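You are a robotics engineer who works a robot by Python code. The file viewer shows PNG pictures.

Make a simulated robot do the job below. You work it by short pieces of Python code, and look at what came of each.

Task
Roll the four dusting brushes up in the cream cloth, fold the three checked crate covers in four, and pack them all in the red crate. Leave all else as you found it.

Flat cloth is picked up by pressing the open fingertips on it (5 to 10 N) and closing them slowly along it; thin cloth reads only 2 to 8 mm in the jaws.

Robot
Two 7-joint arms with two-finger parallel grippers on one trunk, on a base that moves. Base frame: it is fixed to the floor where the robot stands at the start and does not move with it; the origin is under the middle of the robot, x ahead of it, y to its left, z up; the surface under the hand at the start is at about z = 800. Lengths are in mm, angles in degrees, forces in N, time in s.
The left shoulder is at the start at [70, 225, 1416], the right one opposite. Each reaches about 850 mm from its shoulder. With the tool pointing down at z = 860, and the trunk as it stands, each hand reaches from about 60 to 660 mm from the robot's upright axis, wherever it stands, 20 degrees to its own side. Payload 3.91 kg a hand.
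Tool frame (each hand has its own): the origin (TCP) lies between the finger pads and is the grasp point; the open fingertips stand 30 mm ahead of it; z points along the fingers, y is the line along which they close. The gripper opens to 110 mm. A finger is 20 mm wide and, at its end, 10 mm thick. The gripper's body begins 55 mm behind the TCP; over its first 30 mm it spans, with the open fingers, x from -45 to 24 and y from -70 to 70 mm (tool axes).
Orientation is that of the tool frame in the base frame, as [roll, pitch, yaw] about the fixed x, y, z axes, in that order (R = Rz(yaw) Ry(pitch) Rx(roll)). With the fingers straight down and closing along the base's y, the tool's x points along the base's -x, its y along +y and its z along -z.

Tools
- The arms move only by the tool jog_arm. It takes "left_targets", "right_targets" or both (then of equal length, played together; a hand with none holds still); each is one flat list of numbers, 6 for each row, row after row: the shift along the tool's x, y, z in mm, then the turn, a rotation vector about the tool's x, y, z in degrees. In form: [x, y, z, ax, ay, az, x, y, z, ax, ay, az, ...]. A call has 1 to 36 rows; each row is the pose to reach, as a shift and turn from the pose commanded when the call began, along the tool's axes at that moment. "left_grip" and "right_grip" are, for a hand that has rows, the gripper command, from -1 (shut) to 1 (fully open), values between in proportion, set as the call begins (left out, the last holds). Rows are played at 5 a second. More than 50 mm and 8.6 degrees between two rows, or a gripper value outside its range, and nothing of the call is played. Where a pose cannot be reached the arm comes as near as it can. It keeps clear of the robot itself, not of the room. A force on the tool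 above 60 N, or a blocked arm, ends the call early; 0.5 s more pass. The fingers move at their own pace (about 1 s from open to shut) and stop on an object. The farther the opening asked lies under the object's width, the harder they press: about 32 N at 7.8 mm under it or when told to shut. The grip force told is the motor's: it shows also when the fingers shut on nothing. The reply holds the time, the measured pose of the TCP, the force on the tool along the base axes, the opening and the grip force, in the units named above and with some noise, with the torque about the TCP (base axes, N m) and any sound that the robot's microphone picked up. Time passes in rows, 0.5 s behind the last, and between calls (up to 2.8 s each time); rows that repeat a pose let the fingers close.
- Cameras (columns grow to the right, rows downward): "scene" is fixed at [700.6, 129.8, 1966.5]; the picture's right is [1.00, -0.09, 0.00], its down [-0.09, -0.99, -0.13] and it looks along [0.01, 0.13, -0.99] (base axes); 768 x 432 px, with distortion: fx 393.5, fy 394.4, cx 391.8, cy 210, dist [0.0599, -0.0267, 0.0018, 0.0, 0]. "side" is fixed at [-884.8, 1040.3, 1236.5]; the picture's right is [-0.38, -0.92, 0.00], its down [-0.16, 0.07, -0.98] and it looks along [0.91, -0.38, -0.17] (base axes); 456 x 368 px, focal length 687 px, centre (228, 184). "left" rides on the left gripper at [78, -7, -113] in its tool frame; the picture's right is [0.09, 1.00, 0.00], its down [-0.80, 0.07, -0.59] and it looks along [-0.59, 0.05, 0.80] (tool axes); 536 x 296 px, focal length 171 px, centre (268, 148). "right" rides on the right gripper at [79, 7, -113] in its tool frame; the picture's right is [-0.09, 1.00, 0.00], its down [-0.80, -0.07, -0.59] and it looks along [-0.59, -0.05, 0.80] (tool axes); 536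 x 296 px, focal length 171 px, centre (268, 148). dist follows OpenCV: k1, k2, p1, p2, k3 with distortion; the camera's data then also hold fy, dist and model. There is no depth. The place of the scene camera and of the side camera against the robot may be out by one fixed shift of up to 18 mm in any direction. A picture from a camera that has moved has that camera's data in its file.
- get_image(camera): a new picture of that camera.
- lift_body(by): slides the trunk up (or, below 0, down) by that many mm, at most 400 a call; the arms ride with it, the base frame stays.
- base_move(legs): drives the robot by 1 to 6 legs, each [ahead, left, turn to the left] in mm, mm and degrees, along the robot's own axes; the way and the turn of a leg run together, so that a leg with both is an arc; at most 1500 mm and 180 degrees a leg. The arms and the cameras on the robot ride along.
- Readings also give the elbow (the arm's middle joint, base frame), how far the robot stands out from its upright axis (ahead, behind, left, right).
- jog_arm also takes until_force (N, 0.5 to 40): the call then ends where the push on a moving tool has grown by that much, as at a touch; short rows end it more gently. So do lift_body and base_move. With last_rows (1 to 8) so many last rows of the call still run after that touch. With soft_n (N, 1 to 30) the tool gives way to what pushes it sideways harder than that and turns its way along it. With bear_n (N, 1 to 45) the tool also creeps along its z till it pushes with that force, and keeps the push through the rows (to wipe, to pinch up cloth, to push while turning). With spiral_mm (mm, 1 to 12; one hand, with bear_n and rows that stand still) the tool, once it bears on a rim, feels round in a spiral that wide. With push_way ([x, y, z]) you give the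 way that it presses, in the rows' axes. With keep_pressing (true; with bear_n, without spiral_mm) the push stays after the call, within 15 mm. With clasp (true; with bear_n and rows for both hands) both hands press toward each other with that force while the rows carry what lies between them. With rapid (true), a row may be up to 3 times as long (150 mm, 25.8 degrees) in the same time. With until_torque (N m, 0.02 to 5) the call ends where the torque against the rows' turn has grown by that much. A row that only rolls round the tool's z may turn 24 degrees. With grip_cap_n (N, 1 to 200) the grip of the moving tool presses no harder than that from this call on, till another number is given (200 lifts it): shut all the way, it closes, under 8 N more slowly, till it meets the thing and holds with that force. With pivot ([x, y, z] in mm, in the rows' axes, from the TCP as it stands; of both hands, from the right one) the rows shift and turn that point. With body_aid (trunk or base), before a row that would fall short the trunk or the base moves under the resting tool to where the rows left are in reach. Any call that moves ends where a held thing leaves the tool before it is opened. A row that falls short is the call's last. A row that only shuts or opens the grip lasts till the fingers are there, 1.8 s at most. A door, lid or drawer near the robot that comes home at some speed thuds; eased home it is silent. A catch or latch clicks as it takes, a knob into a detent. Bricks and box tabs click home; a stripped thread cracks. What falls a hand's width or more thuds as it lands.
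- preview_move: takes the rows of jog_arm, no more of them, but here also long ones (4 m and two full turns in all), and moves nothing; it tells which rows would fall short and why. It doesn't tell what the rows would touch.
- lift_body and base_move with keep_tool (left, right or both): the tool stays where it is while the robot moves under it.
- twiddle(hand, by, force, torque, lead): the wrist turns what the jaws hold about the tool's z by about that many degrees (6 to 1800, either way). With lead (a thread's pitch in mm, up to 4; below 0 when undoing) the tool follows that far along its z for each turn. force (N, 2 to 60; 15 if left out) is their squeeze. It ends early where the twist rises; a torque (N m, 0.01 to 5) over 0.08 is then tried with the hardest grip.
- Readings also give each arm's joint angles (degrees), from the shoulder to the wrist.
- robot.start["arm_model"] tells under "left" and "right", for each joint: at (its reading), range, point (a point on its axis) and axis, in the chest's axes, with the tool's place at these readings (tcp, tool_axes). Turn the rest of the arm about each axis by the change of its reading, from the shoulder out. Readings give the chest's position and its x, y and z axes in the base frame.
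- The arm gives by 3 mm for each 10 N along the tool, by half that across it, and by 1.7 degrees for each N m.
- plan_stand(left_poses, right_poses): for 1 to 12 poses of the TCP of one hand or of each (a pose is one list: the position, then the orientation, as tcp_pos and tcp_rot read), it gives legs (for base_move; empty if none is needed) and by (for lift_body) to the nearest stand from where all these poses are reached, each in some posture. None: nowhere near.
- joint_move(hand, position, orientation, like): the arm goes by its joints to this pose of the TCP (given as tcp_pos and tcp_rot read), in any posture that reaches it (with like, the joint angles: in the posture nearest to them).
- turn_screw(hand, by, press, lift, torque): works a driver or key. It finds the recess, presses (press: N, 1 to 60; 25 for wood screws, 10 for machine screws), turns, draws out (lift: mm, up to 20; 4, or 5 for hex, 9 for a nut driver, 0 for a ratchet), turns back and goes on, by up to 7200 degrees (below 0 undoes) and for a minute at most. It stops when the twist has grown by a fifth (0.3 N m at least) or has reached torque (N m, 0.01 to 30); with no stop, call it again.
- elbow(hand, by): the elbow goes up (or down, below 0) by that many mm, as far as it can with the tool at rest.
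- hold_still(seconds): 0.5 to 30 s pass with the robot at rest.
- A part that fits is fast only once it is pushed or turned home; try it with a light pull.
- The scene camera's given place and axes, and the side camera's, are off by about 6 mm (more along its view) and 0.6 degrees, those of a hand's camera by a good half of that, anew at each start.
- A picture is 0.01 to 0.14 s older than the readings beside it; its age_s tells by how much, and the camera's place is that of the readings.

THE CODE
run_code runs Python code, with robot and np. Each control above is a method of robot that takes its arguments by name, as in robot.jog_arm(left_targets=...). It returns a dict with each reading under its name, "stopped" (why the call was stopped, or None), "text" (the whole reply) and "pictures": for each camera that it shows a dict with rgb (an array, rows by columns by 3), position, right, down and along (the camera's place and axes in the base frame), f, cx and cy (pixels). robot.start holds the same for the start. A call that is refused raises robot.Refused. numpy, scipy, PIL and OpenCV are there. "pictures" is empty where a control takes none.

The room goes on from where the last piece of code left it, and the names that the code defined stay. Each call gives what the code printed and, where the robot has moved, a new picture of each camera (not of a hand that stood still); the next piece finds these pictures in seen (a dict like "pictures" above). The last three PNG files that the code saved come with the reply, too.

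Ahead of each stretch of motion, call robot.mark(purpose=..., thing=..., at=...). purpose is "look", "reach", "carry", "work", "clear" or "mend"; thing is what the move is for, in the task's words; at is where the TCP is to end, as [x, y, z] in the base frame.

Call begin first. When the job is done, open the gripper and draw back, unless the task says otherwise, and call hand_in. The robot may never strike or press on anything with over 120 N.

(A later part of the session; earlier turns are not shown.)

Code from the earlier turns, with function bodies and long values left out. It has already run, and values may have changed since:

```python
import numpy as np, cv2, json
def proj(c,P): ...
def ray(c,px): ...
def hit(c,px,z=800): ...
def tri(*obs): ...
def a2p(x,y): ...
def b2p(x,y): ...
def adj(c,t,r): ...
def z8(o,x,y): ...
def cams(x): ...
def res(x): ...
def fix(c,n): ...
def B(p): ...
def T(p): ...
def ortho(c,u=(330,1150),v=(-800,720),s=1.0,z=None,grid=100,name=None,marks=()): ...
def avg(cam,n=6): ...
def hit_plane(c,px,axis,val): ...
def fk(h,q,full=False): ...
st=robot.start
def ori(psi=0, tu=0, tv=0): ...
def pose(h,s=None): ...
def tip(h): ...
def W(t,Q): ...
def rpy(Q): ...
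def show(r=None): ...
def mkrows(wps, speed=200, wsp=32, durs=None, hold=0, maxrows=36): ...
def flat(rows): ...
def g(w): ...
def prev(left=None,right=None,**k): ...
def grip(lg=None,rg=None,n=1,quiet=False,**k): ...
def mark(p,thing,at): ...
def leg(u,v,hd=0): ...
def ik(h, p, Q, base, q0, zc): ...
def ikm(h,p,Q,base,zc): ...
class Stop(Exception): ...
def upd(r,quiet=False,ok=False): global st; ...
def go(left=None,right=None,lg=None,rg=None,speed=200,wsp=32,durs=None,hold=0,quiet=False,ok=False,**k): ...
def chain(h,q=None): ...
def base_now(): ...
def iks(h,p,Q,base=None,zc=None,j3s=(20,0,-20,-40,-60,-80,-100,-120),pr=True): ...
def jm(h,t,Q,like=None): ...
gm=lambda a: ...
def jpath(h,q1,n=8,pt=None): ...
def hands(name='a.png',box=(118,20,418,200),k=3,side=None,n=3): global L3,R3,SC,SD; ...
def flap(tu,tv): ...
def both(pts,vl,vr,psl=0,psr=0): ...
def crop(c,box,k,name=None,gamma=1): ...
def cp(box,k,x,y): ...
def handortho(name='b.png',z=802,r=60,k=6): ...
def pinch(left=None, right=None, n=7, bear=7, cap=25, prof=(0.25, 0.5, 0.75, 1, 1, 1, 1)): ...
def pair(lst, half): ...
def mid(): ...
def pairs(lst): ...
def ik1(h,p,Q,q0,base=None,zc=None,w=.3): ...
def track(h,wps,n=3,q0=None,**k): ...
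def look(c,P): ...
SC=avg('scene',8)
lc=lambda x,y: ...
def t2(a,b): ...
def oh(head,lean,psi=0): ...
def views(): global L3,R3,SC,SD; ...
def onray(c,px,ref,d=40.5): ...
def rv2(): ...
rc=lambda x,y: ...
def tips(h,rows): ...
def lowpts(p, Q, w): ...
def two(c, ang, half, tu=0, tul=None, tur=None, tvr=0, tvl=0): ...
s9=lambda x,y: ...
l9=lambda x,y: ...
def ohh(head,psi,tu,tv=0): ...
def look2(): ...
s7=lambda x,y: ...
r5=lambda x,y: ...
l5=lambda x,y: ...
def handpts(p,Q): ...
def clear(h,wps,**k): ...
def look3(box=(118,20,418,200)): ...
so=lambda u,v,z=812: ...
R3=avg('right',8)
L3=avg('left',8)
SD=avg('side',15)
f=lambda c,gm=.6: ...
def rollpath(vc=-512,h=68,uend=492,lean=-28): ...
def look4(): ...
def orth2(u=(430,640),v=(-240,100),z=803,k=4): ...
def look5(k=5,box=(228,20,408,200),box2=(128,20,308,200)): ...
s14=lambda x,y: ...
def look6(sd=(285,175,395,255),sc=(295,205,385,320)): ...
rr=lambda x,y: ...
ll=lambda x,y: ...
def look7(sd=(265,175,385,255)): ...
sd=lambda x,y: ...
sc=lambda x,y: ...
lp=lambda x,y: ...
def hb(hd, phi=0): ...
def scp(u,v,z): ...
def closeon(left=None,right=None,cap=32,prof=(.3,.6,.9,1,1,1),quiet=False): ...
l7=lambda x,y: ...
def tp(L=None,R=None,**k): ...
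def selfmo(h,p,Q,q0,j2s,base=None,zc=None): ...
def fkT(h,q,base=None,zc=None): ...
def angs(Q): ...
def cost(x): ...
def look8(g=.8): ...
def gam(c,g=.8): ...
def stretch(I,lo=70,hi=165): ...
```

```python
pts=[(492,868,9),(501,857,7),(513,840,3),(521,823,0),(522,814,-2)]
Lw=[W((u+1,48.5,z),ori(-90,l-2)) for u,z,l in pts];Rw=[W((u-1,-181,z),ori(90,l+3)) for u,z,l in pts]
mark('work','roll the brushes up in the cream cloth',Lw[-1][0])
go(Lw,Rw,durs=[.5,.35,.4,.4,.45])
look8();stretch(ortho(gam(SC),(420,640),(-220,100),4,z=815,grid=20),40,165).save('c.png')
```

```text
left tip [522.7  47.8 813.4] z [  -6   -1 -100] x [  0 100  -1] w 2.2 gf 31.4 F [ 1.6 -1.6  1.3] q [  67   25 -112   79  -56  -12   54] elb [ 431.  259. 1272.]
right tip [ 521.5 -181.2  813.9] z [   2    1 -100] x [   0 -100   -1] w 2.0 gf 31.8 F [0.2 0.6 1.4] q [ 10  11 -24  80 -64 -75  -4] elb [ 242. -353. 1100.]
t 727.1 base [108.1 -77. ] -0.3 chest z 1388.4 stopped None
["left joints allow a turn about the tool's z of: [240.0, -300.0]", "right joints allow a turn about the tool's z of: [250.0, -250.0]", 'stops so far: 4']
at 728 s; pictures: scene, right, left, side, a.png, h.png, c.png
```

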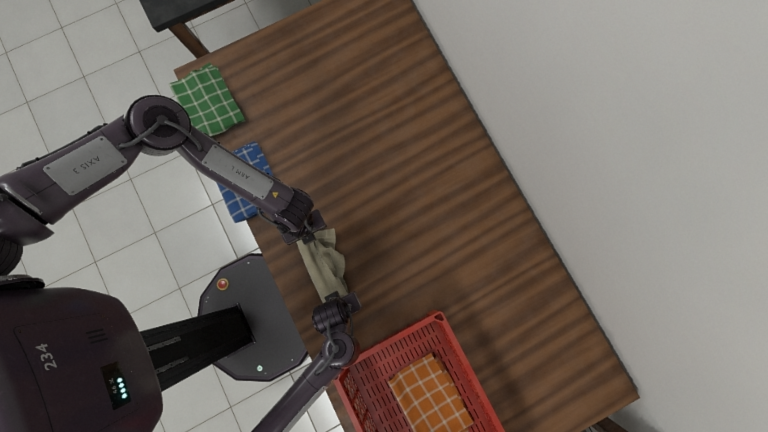

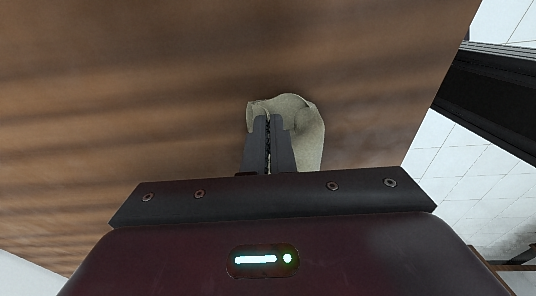

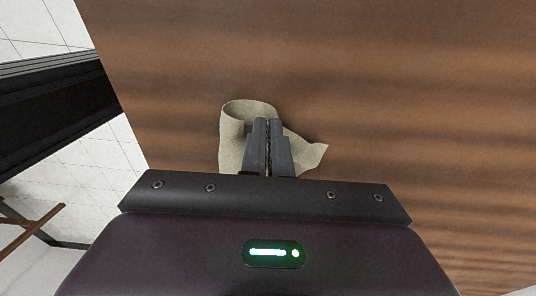

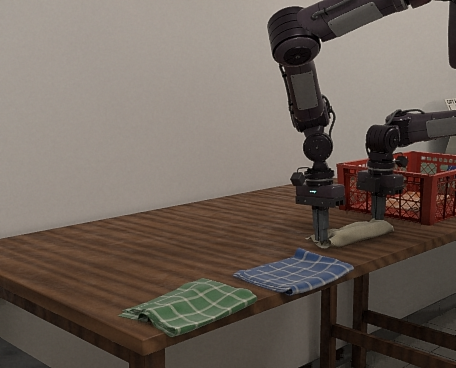

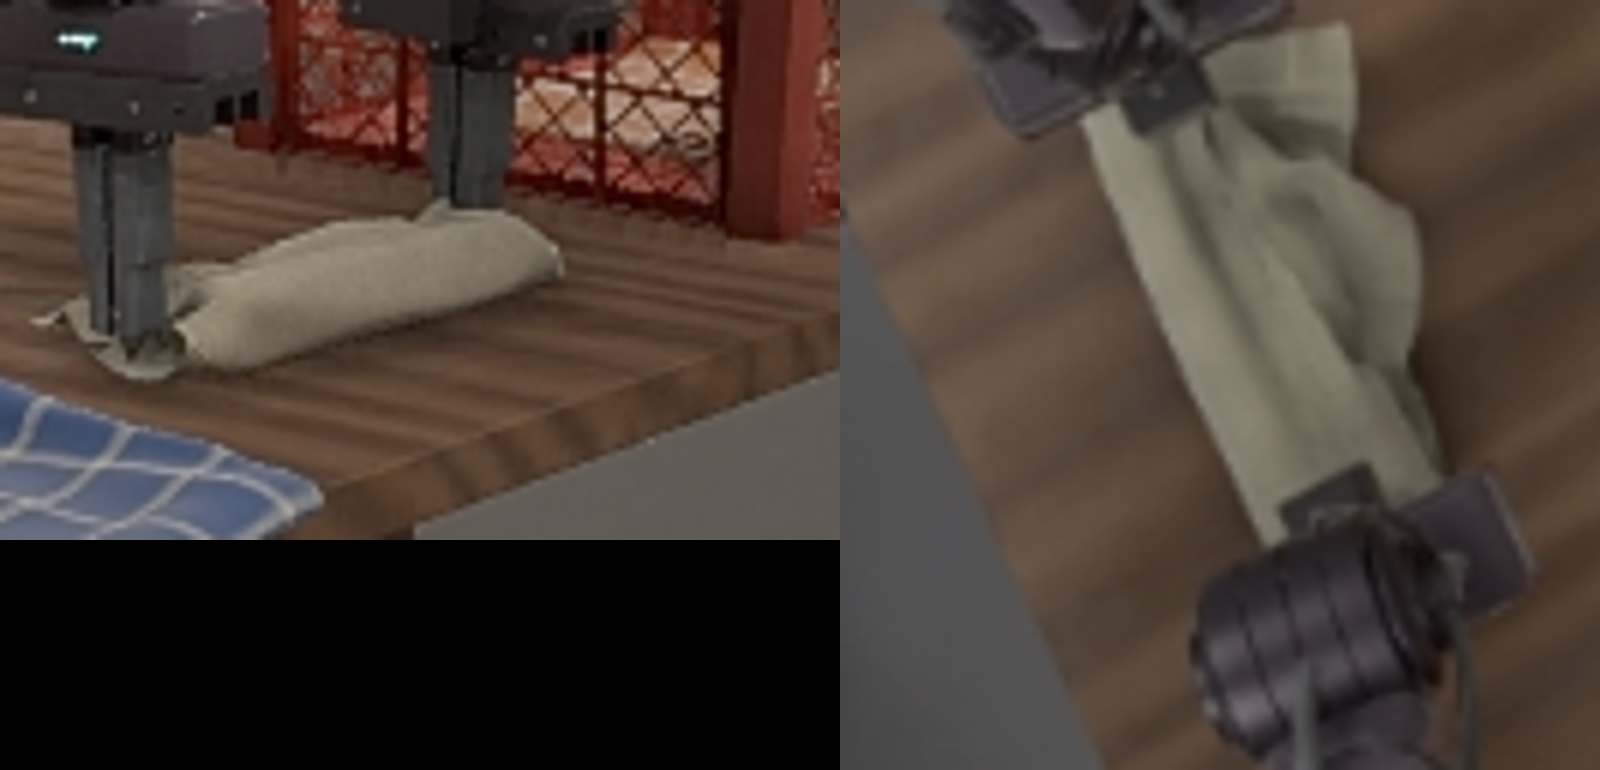

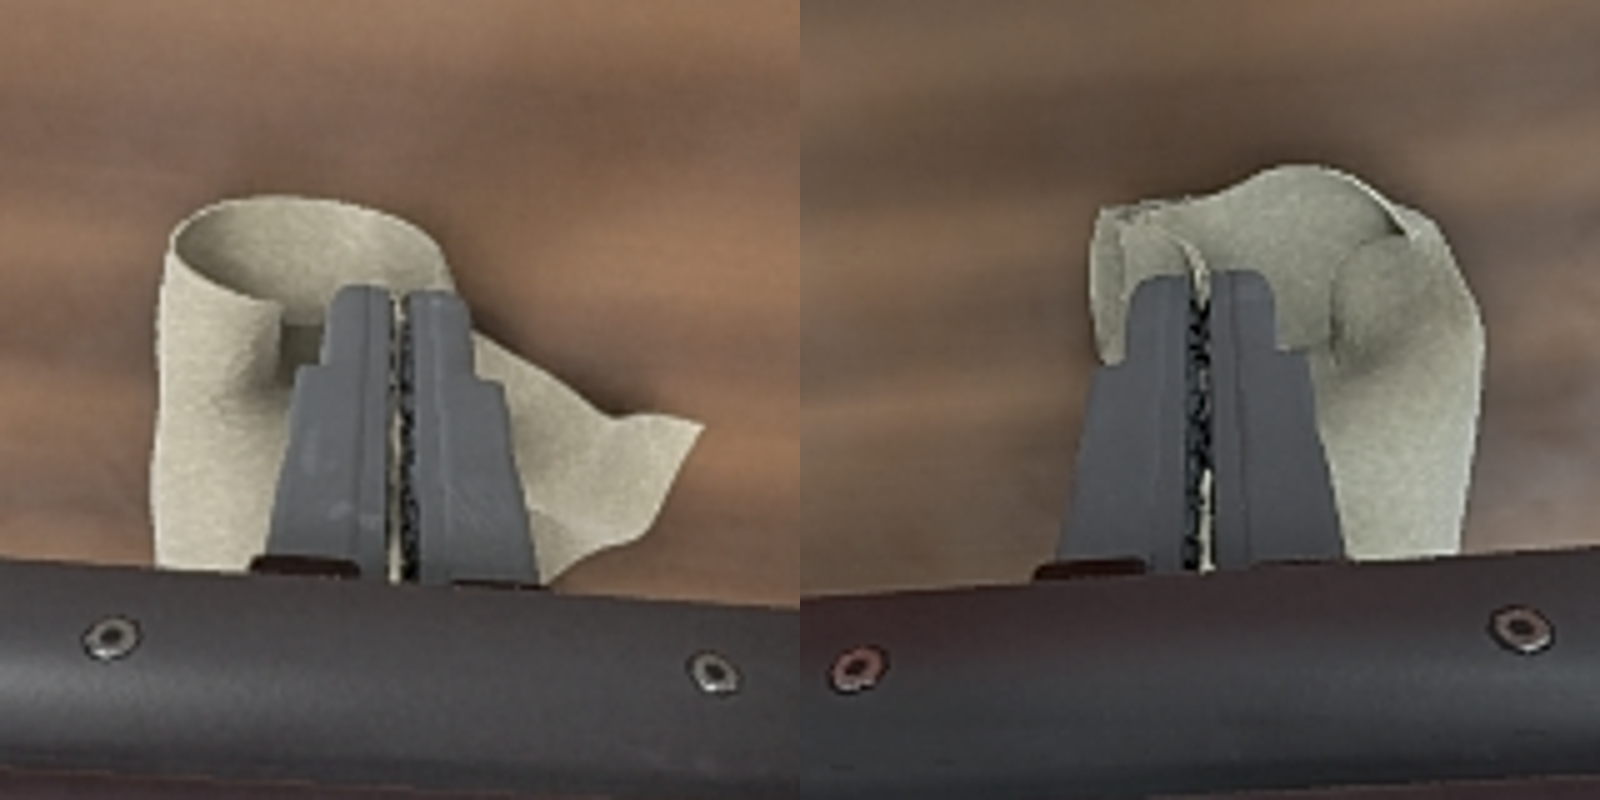

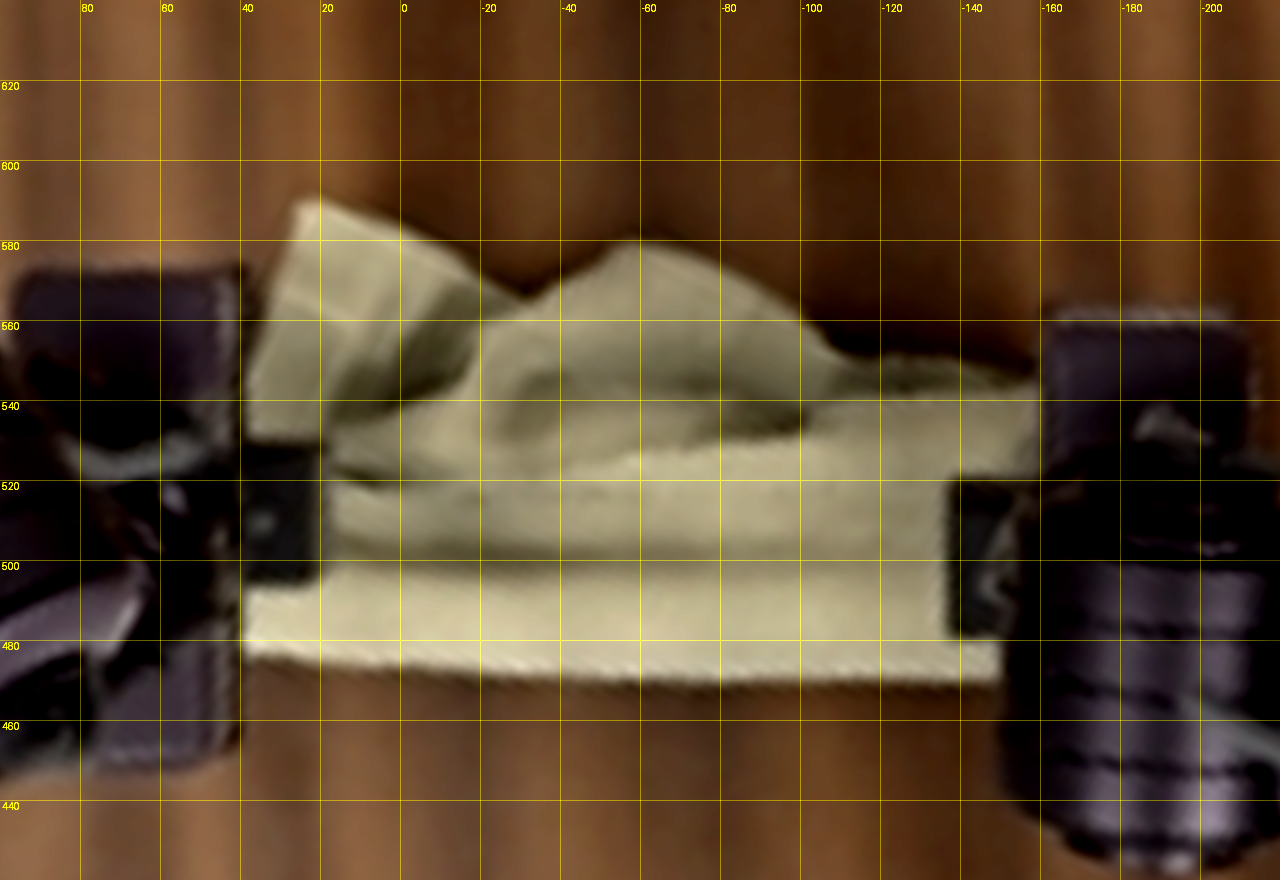

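```python
mark('clear','cream cloth',(565,35,900))
Lw=[W((526,48,814),ori(-90,-4)),W((536,49,818),ori(-90,-3)),W((541,48,845),ori(-90,0)),W((562,40,872),ori(-90,4))]
Rw=[W((525,-181,814),ori(90,1)),W((535,-182,819),ori(90,2)),W((540,-184,846),ori(90,5)),W((545,-190,872),ori(90,10))]
go(Lw,Rw,lg=30,rg=30,durs=[.45,.35,.35,.5])
look8();stretch(ortho(gam(SC),(420,640),(-220,100),4,z=812,grid=20),40,165).save('c.png')
```

```text
left tip [562.2  40.  872.2] z [   6    1 -100] x [  0 100   1] w 30.4 gf 0.0 F [ 0.6  0.4 -2.8] q [  74   27 -110   87  -59  -16   59] elb [ 439.  269. 1305.]
right tip [ 544.4 -189.6  872. ] z [ 17  -1 -99] x [   0 -100    1] w 29.9 gf 0.0 F [ 1.1  1.2 -1.7] q [  7  12 -20  92 -68 -79  -1] elb [ 230. -358. 1099.]
t 729.8 base [108.1 -77. ] -0.3 chest z 1388.8 stopped None
["left joints allow a turn about the tool's z of: [250.0, -130.0]", "right joints allow a turn about the tool's z of: [290.0, -250.0]", 'stops so far: 4']
at 730 s; pictures: scene, right, left, side, a.png, h.png, c.png
```

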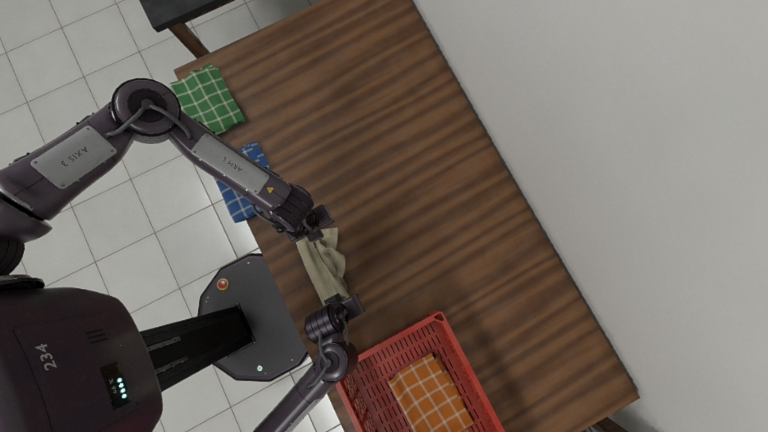

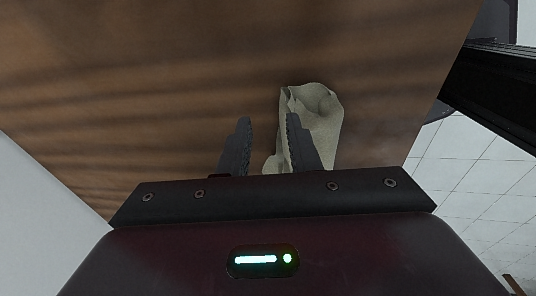

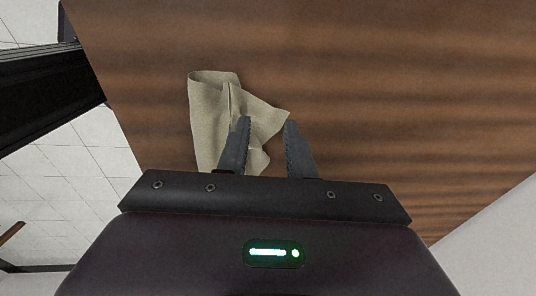

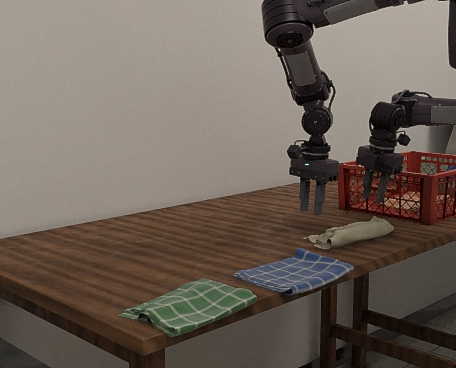

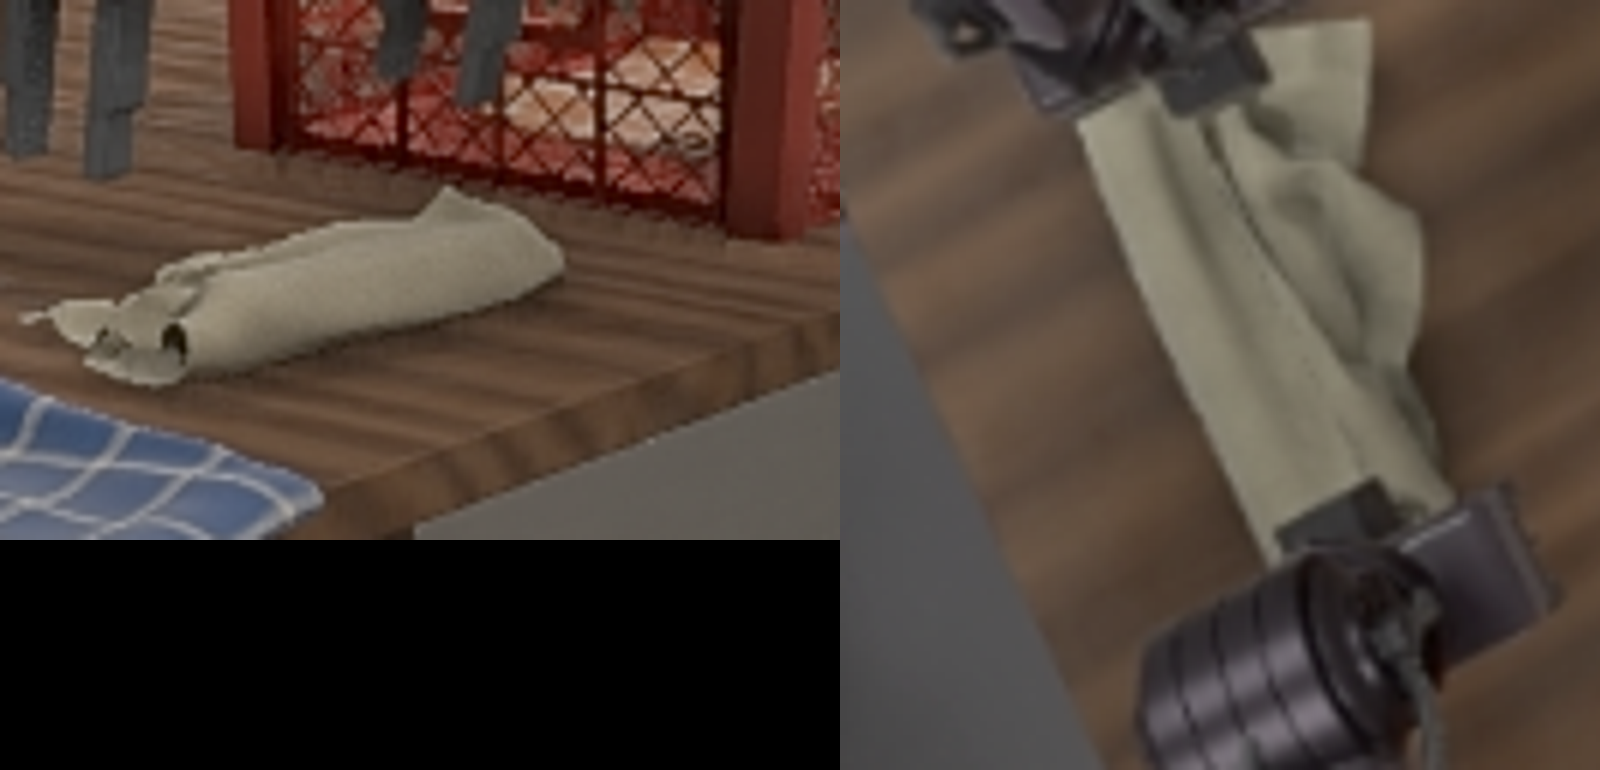

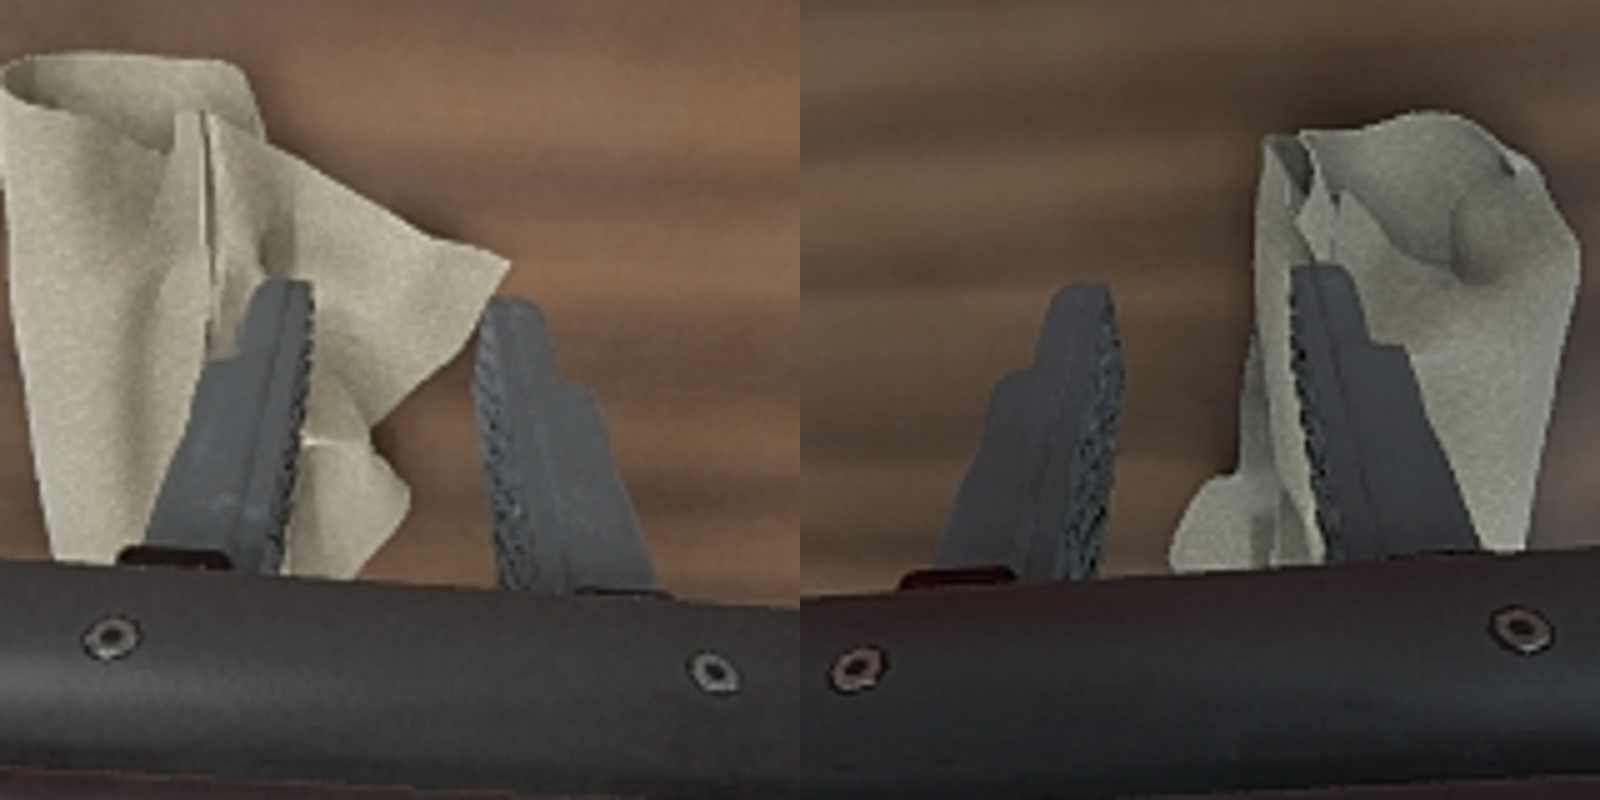

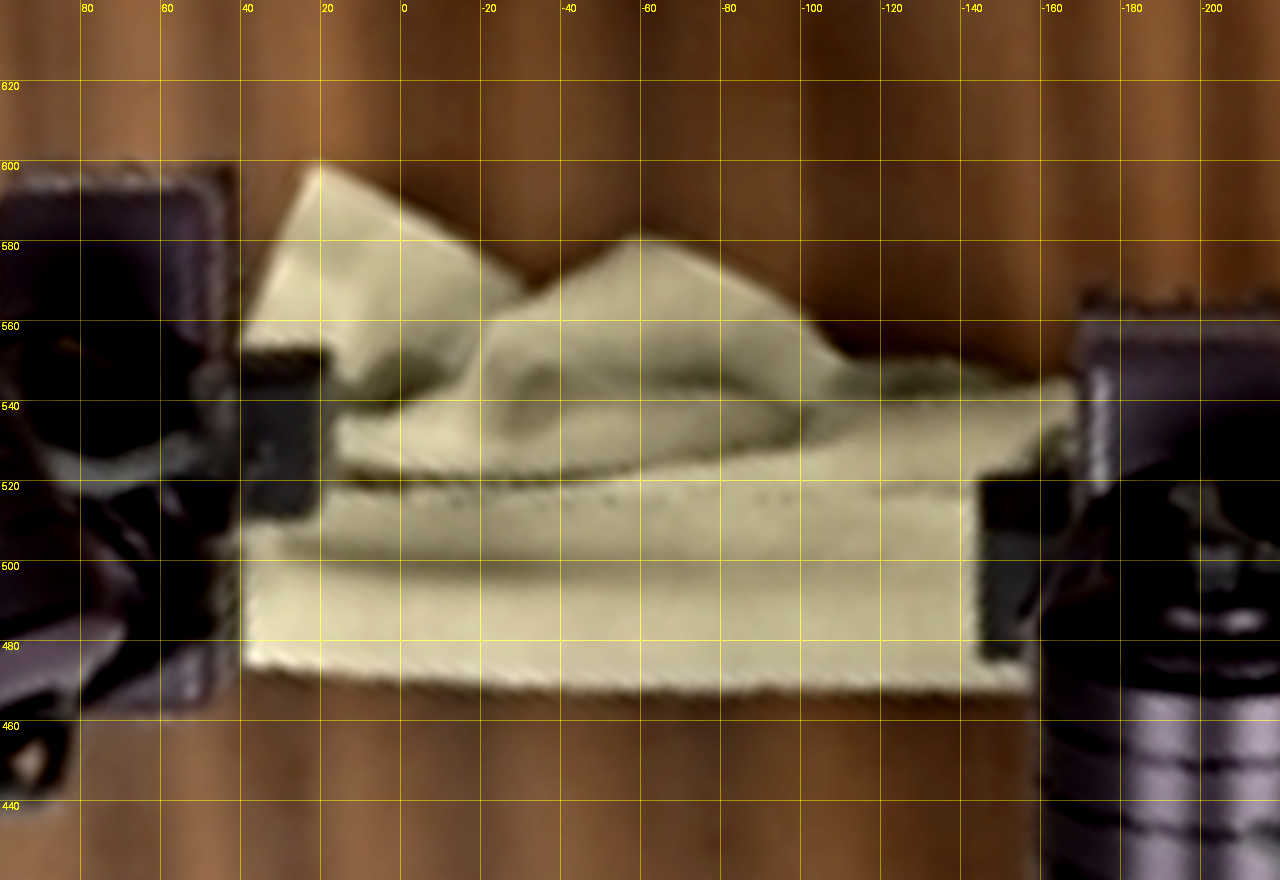

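```python
R9=avg('right',14);L9=avg('left',14)
stretch(crop(R9,(255,72,355,178),11),50,190).save('a.png')
stretch(crop(L9,(180,62,300,178),10),50,210).save('b.png')
for px in ((281,87),(288,86.5),(287.5,102),(295,100),(296.5,99),(278,154),(262,168)):
    print(px,[T(hit(R9,px,z)).round() for z in (802,815,830)])
print('L corner',[T(hit(L9,(290,112.5),z)).round() for z in (802,806,812)],t2((L9,(290,112.5)),(SC,(262+(1370-840)/7,225+20/7))))
```

```text
(281, 87) [array([ 540., -203.,  802.]), array([ 538., -207.,  815.]), array([ 536., -212.,  830.])]
(288, 86.5) [array([ 531., -204.,  802.]), array([ 530., -208.,  815.]), array([ 529., -212.,  830.])]
(287.5, 102) [array([ 532., -184.,  802.]), array([ 531., -189.,  815.]), array([ 530., -195.,  830.])]
(295, 100) [array([ 523., -187.,  802.]), array([ 522., -192.,  815.]), array([ 522., -197.,  830.])]
(296.5, 99) [array([ 521., -188.,  802.]), array([ 520., -193.,  815.]), array([ 520., -198.,  830.])]
(278, 154) [array([549., -99., 802.]), array([ 547., -109.,  815.]), array([ 544., -121.,  830.])]
(262, 168) [array([579., -67., 802.]), array([575., -79., 815.]), array([570., -93., 830.])]
L corner [array([598.,  23., 802.]), array([597.,  25., 806.]), array([596.,  27., 812.])] (array([599.,  21., 799.]), array([0.3, 0.3]))
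at 730 s; pictures: a.png, b.png
```

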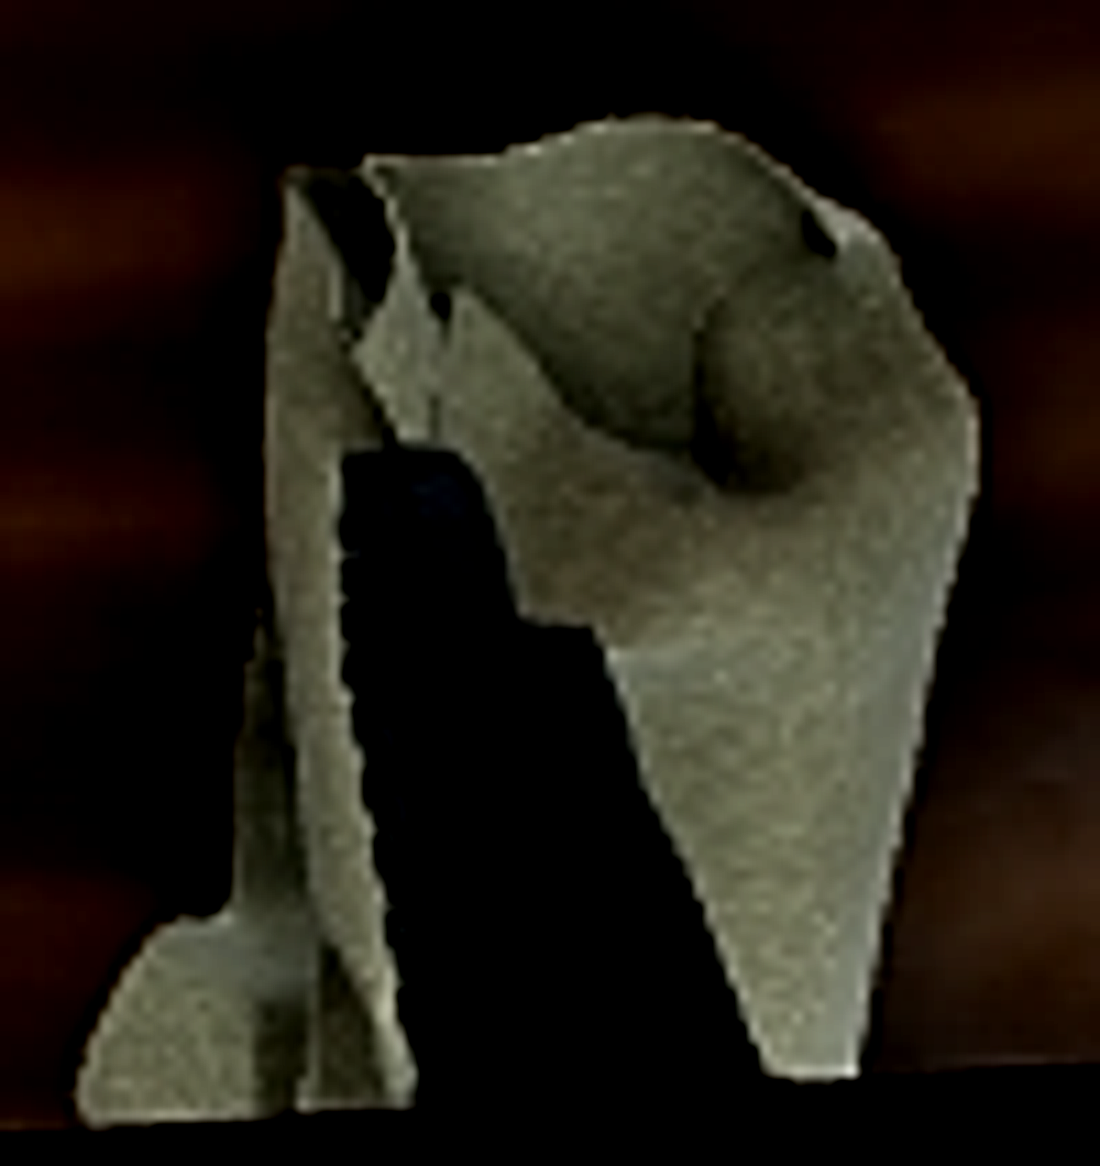

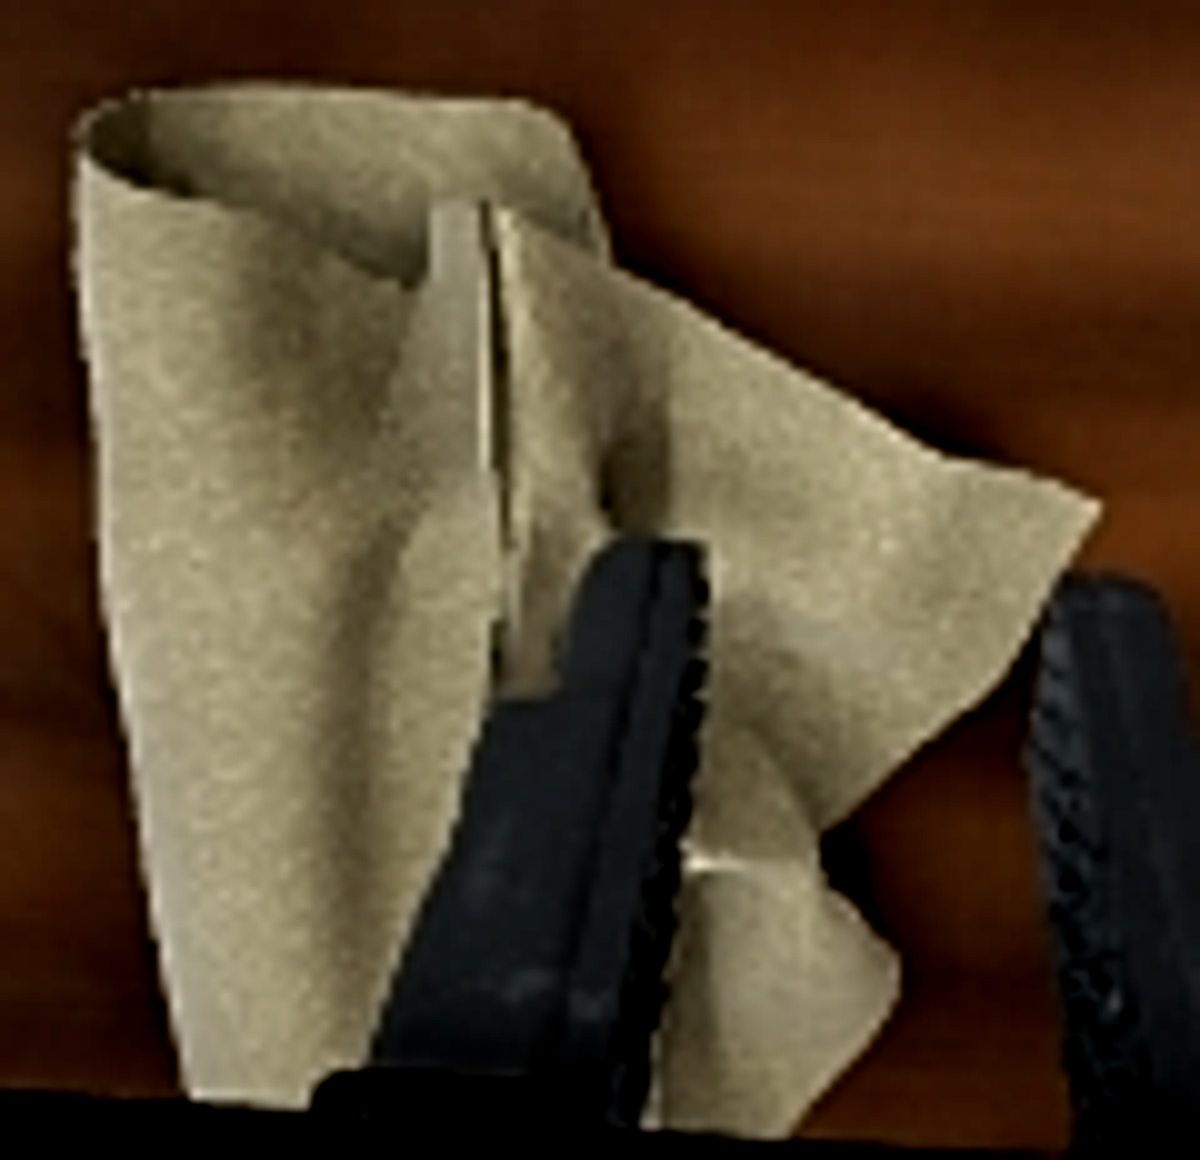

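```python
mark('reach','cream cloth tail, left corner',(571.5,17.5,830))
go([W((570,22,835),ori(-106,1)),W((571.5,17.5,812),ori(-113,0))],None,lg=38,durs=[.55,.45],quiet=True)
views();handortho('b.png',z=802,r=60,k=6)
```

```text
at 732 s; pictures: scene, left, side, b.png
```

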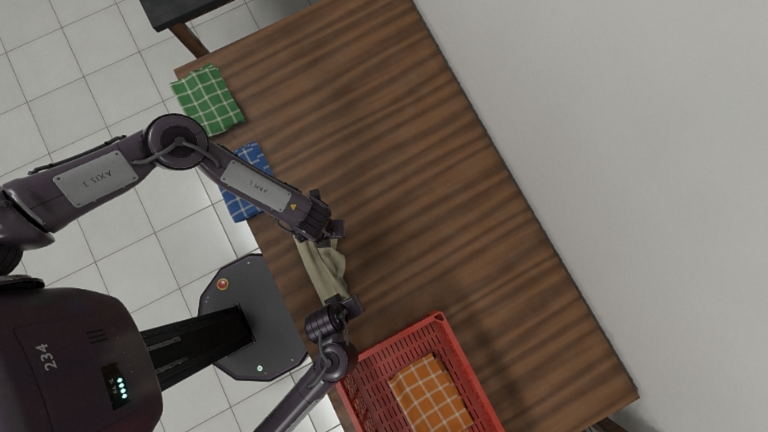

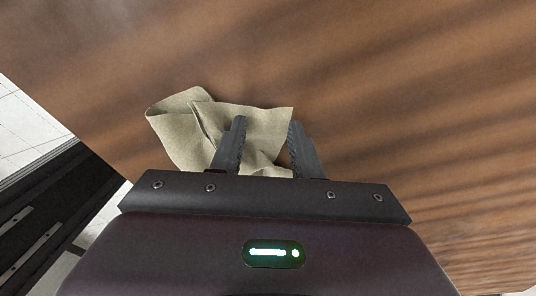

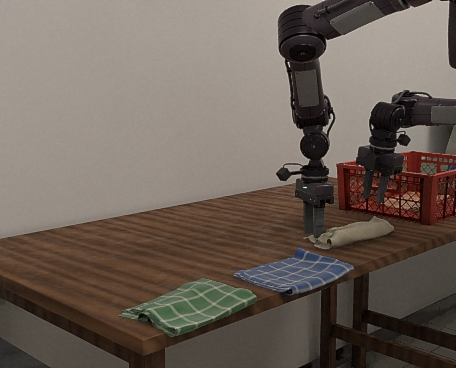

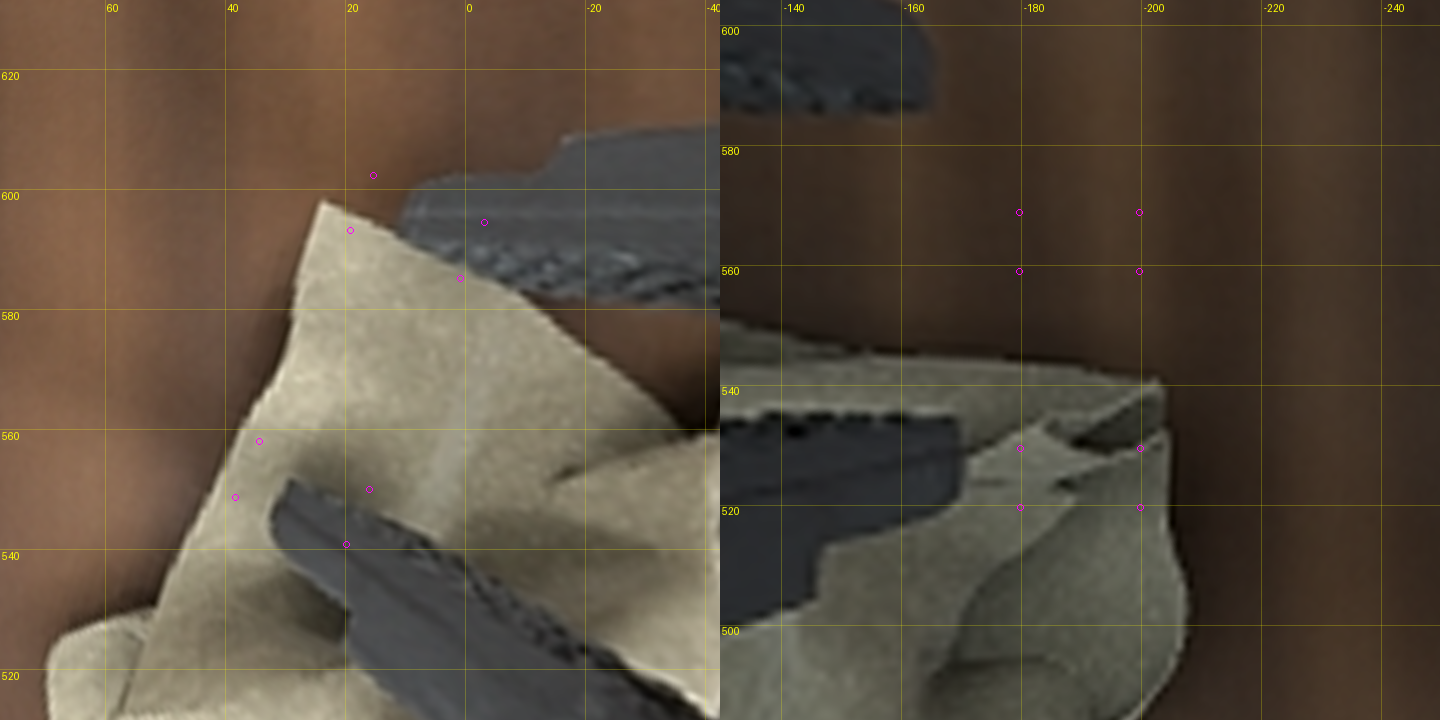

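```python
go([W((569.5,17.5,799.8),ori(-113,0))],None,durs=[.55],quiet=True)
pinch(left=(-12,5),bear=8,cap=200,prof=(.25,.5,.75,1,1,1))
if st['left_grip_width']>.8:
    mark('work','straighten the cream cloth tail',(620,54,860))
    go([W((564,24,820),ori(-110,0)),W((592,40,836),ori(-99,2)),W((620,53,834),ori(-90,5))],None,durs=[.45,.45,.7])
look8();stretch(ortho(gam(SC),(440,680),(-220,100),4,z=812,grid=20),40,165).save('c.png')
```

```text
left tip [558.4  22.2 801.9] z [   0    0 -100] x [39 92  0] w 2.2 gf 12.0 F [ 2.2 -1.7 11.1] q [  68   17 -117   71  -52  -10   32] elb [ 444.  220. 1273.]
right tip [ 543.8 -189.9  872. ] z [ 17  -1 -99] x [   0 -100    1] w 29.9 gf 0.1 F [ 1.2  1.4 -0.8] q [  7  12 -20  92 -68 -79  -1] elb [ 231. -358. 1099.]
t 734.1 base [108.1 -77. ] -0.3 chest z 1388.9 stopped None
["left joints allow a turn about the tool's z of: [220.0, -300.0]", 'stops so far: 4']
left tip [619.2  53.7 829.4] z [   9   -1 -100] x [  0 100  -1] w 2.2 gf 11.6 F [ 1.7 -1.7 -1.9] q [  69   22 -110   68  -54  -12   46] elb [ 440.  244. 1280.]
right tip [ 544.2 -189.5  871.9] z [ 17  -1 -99] x [   0 -100    1] w 29.9 gf 0.0 F [ 1.9  1.4 -0.4] q [  7  12 -20  92 -68 -79  -1] elb [ 230. -358. 1099.]
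t 736.2 base [108.2 -77. ] -0.3 chest z 1388.8 stopped None
["left joints allow a turn about the tool's z of: [240.0, -280.0]", 'stops so far: 4']
at 736 s; pictures: scene, left, side, a.png, h.png, c.png
```

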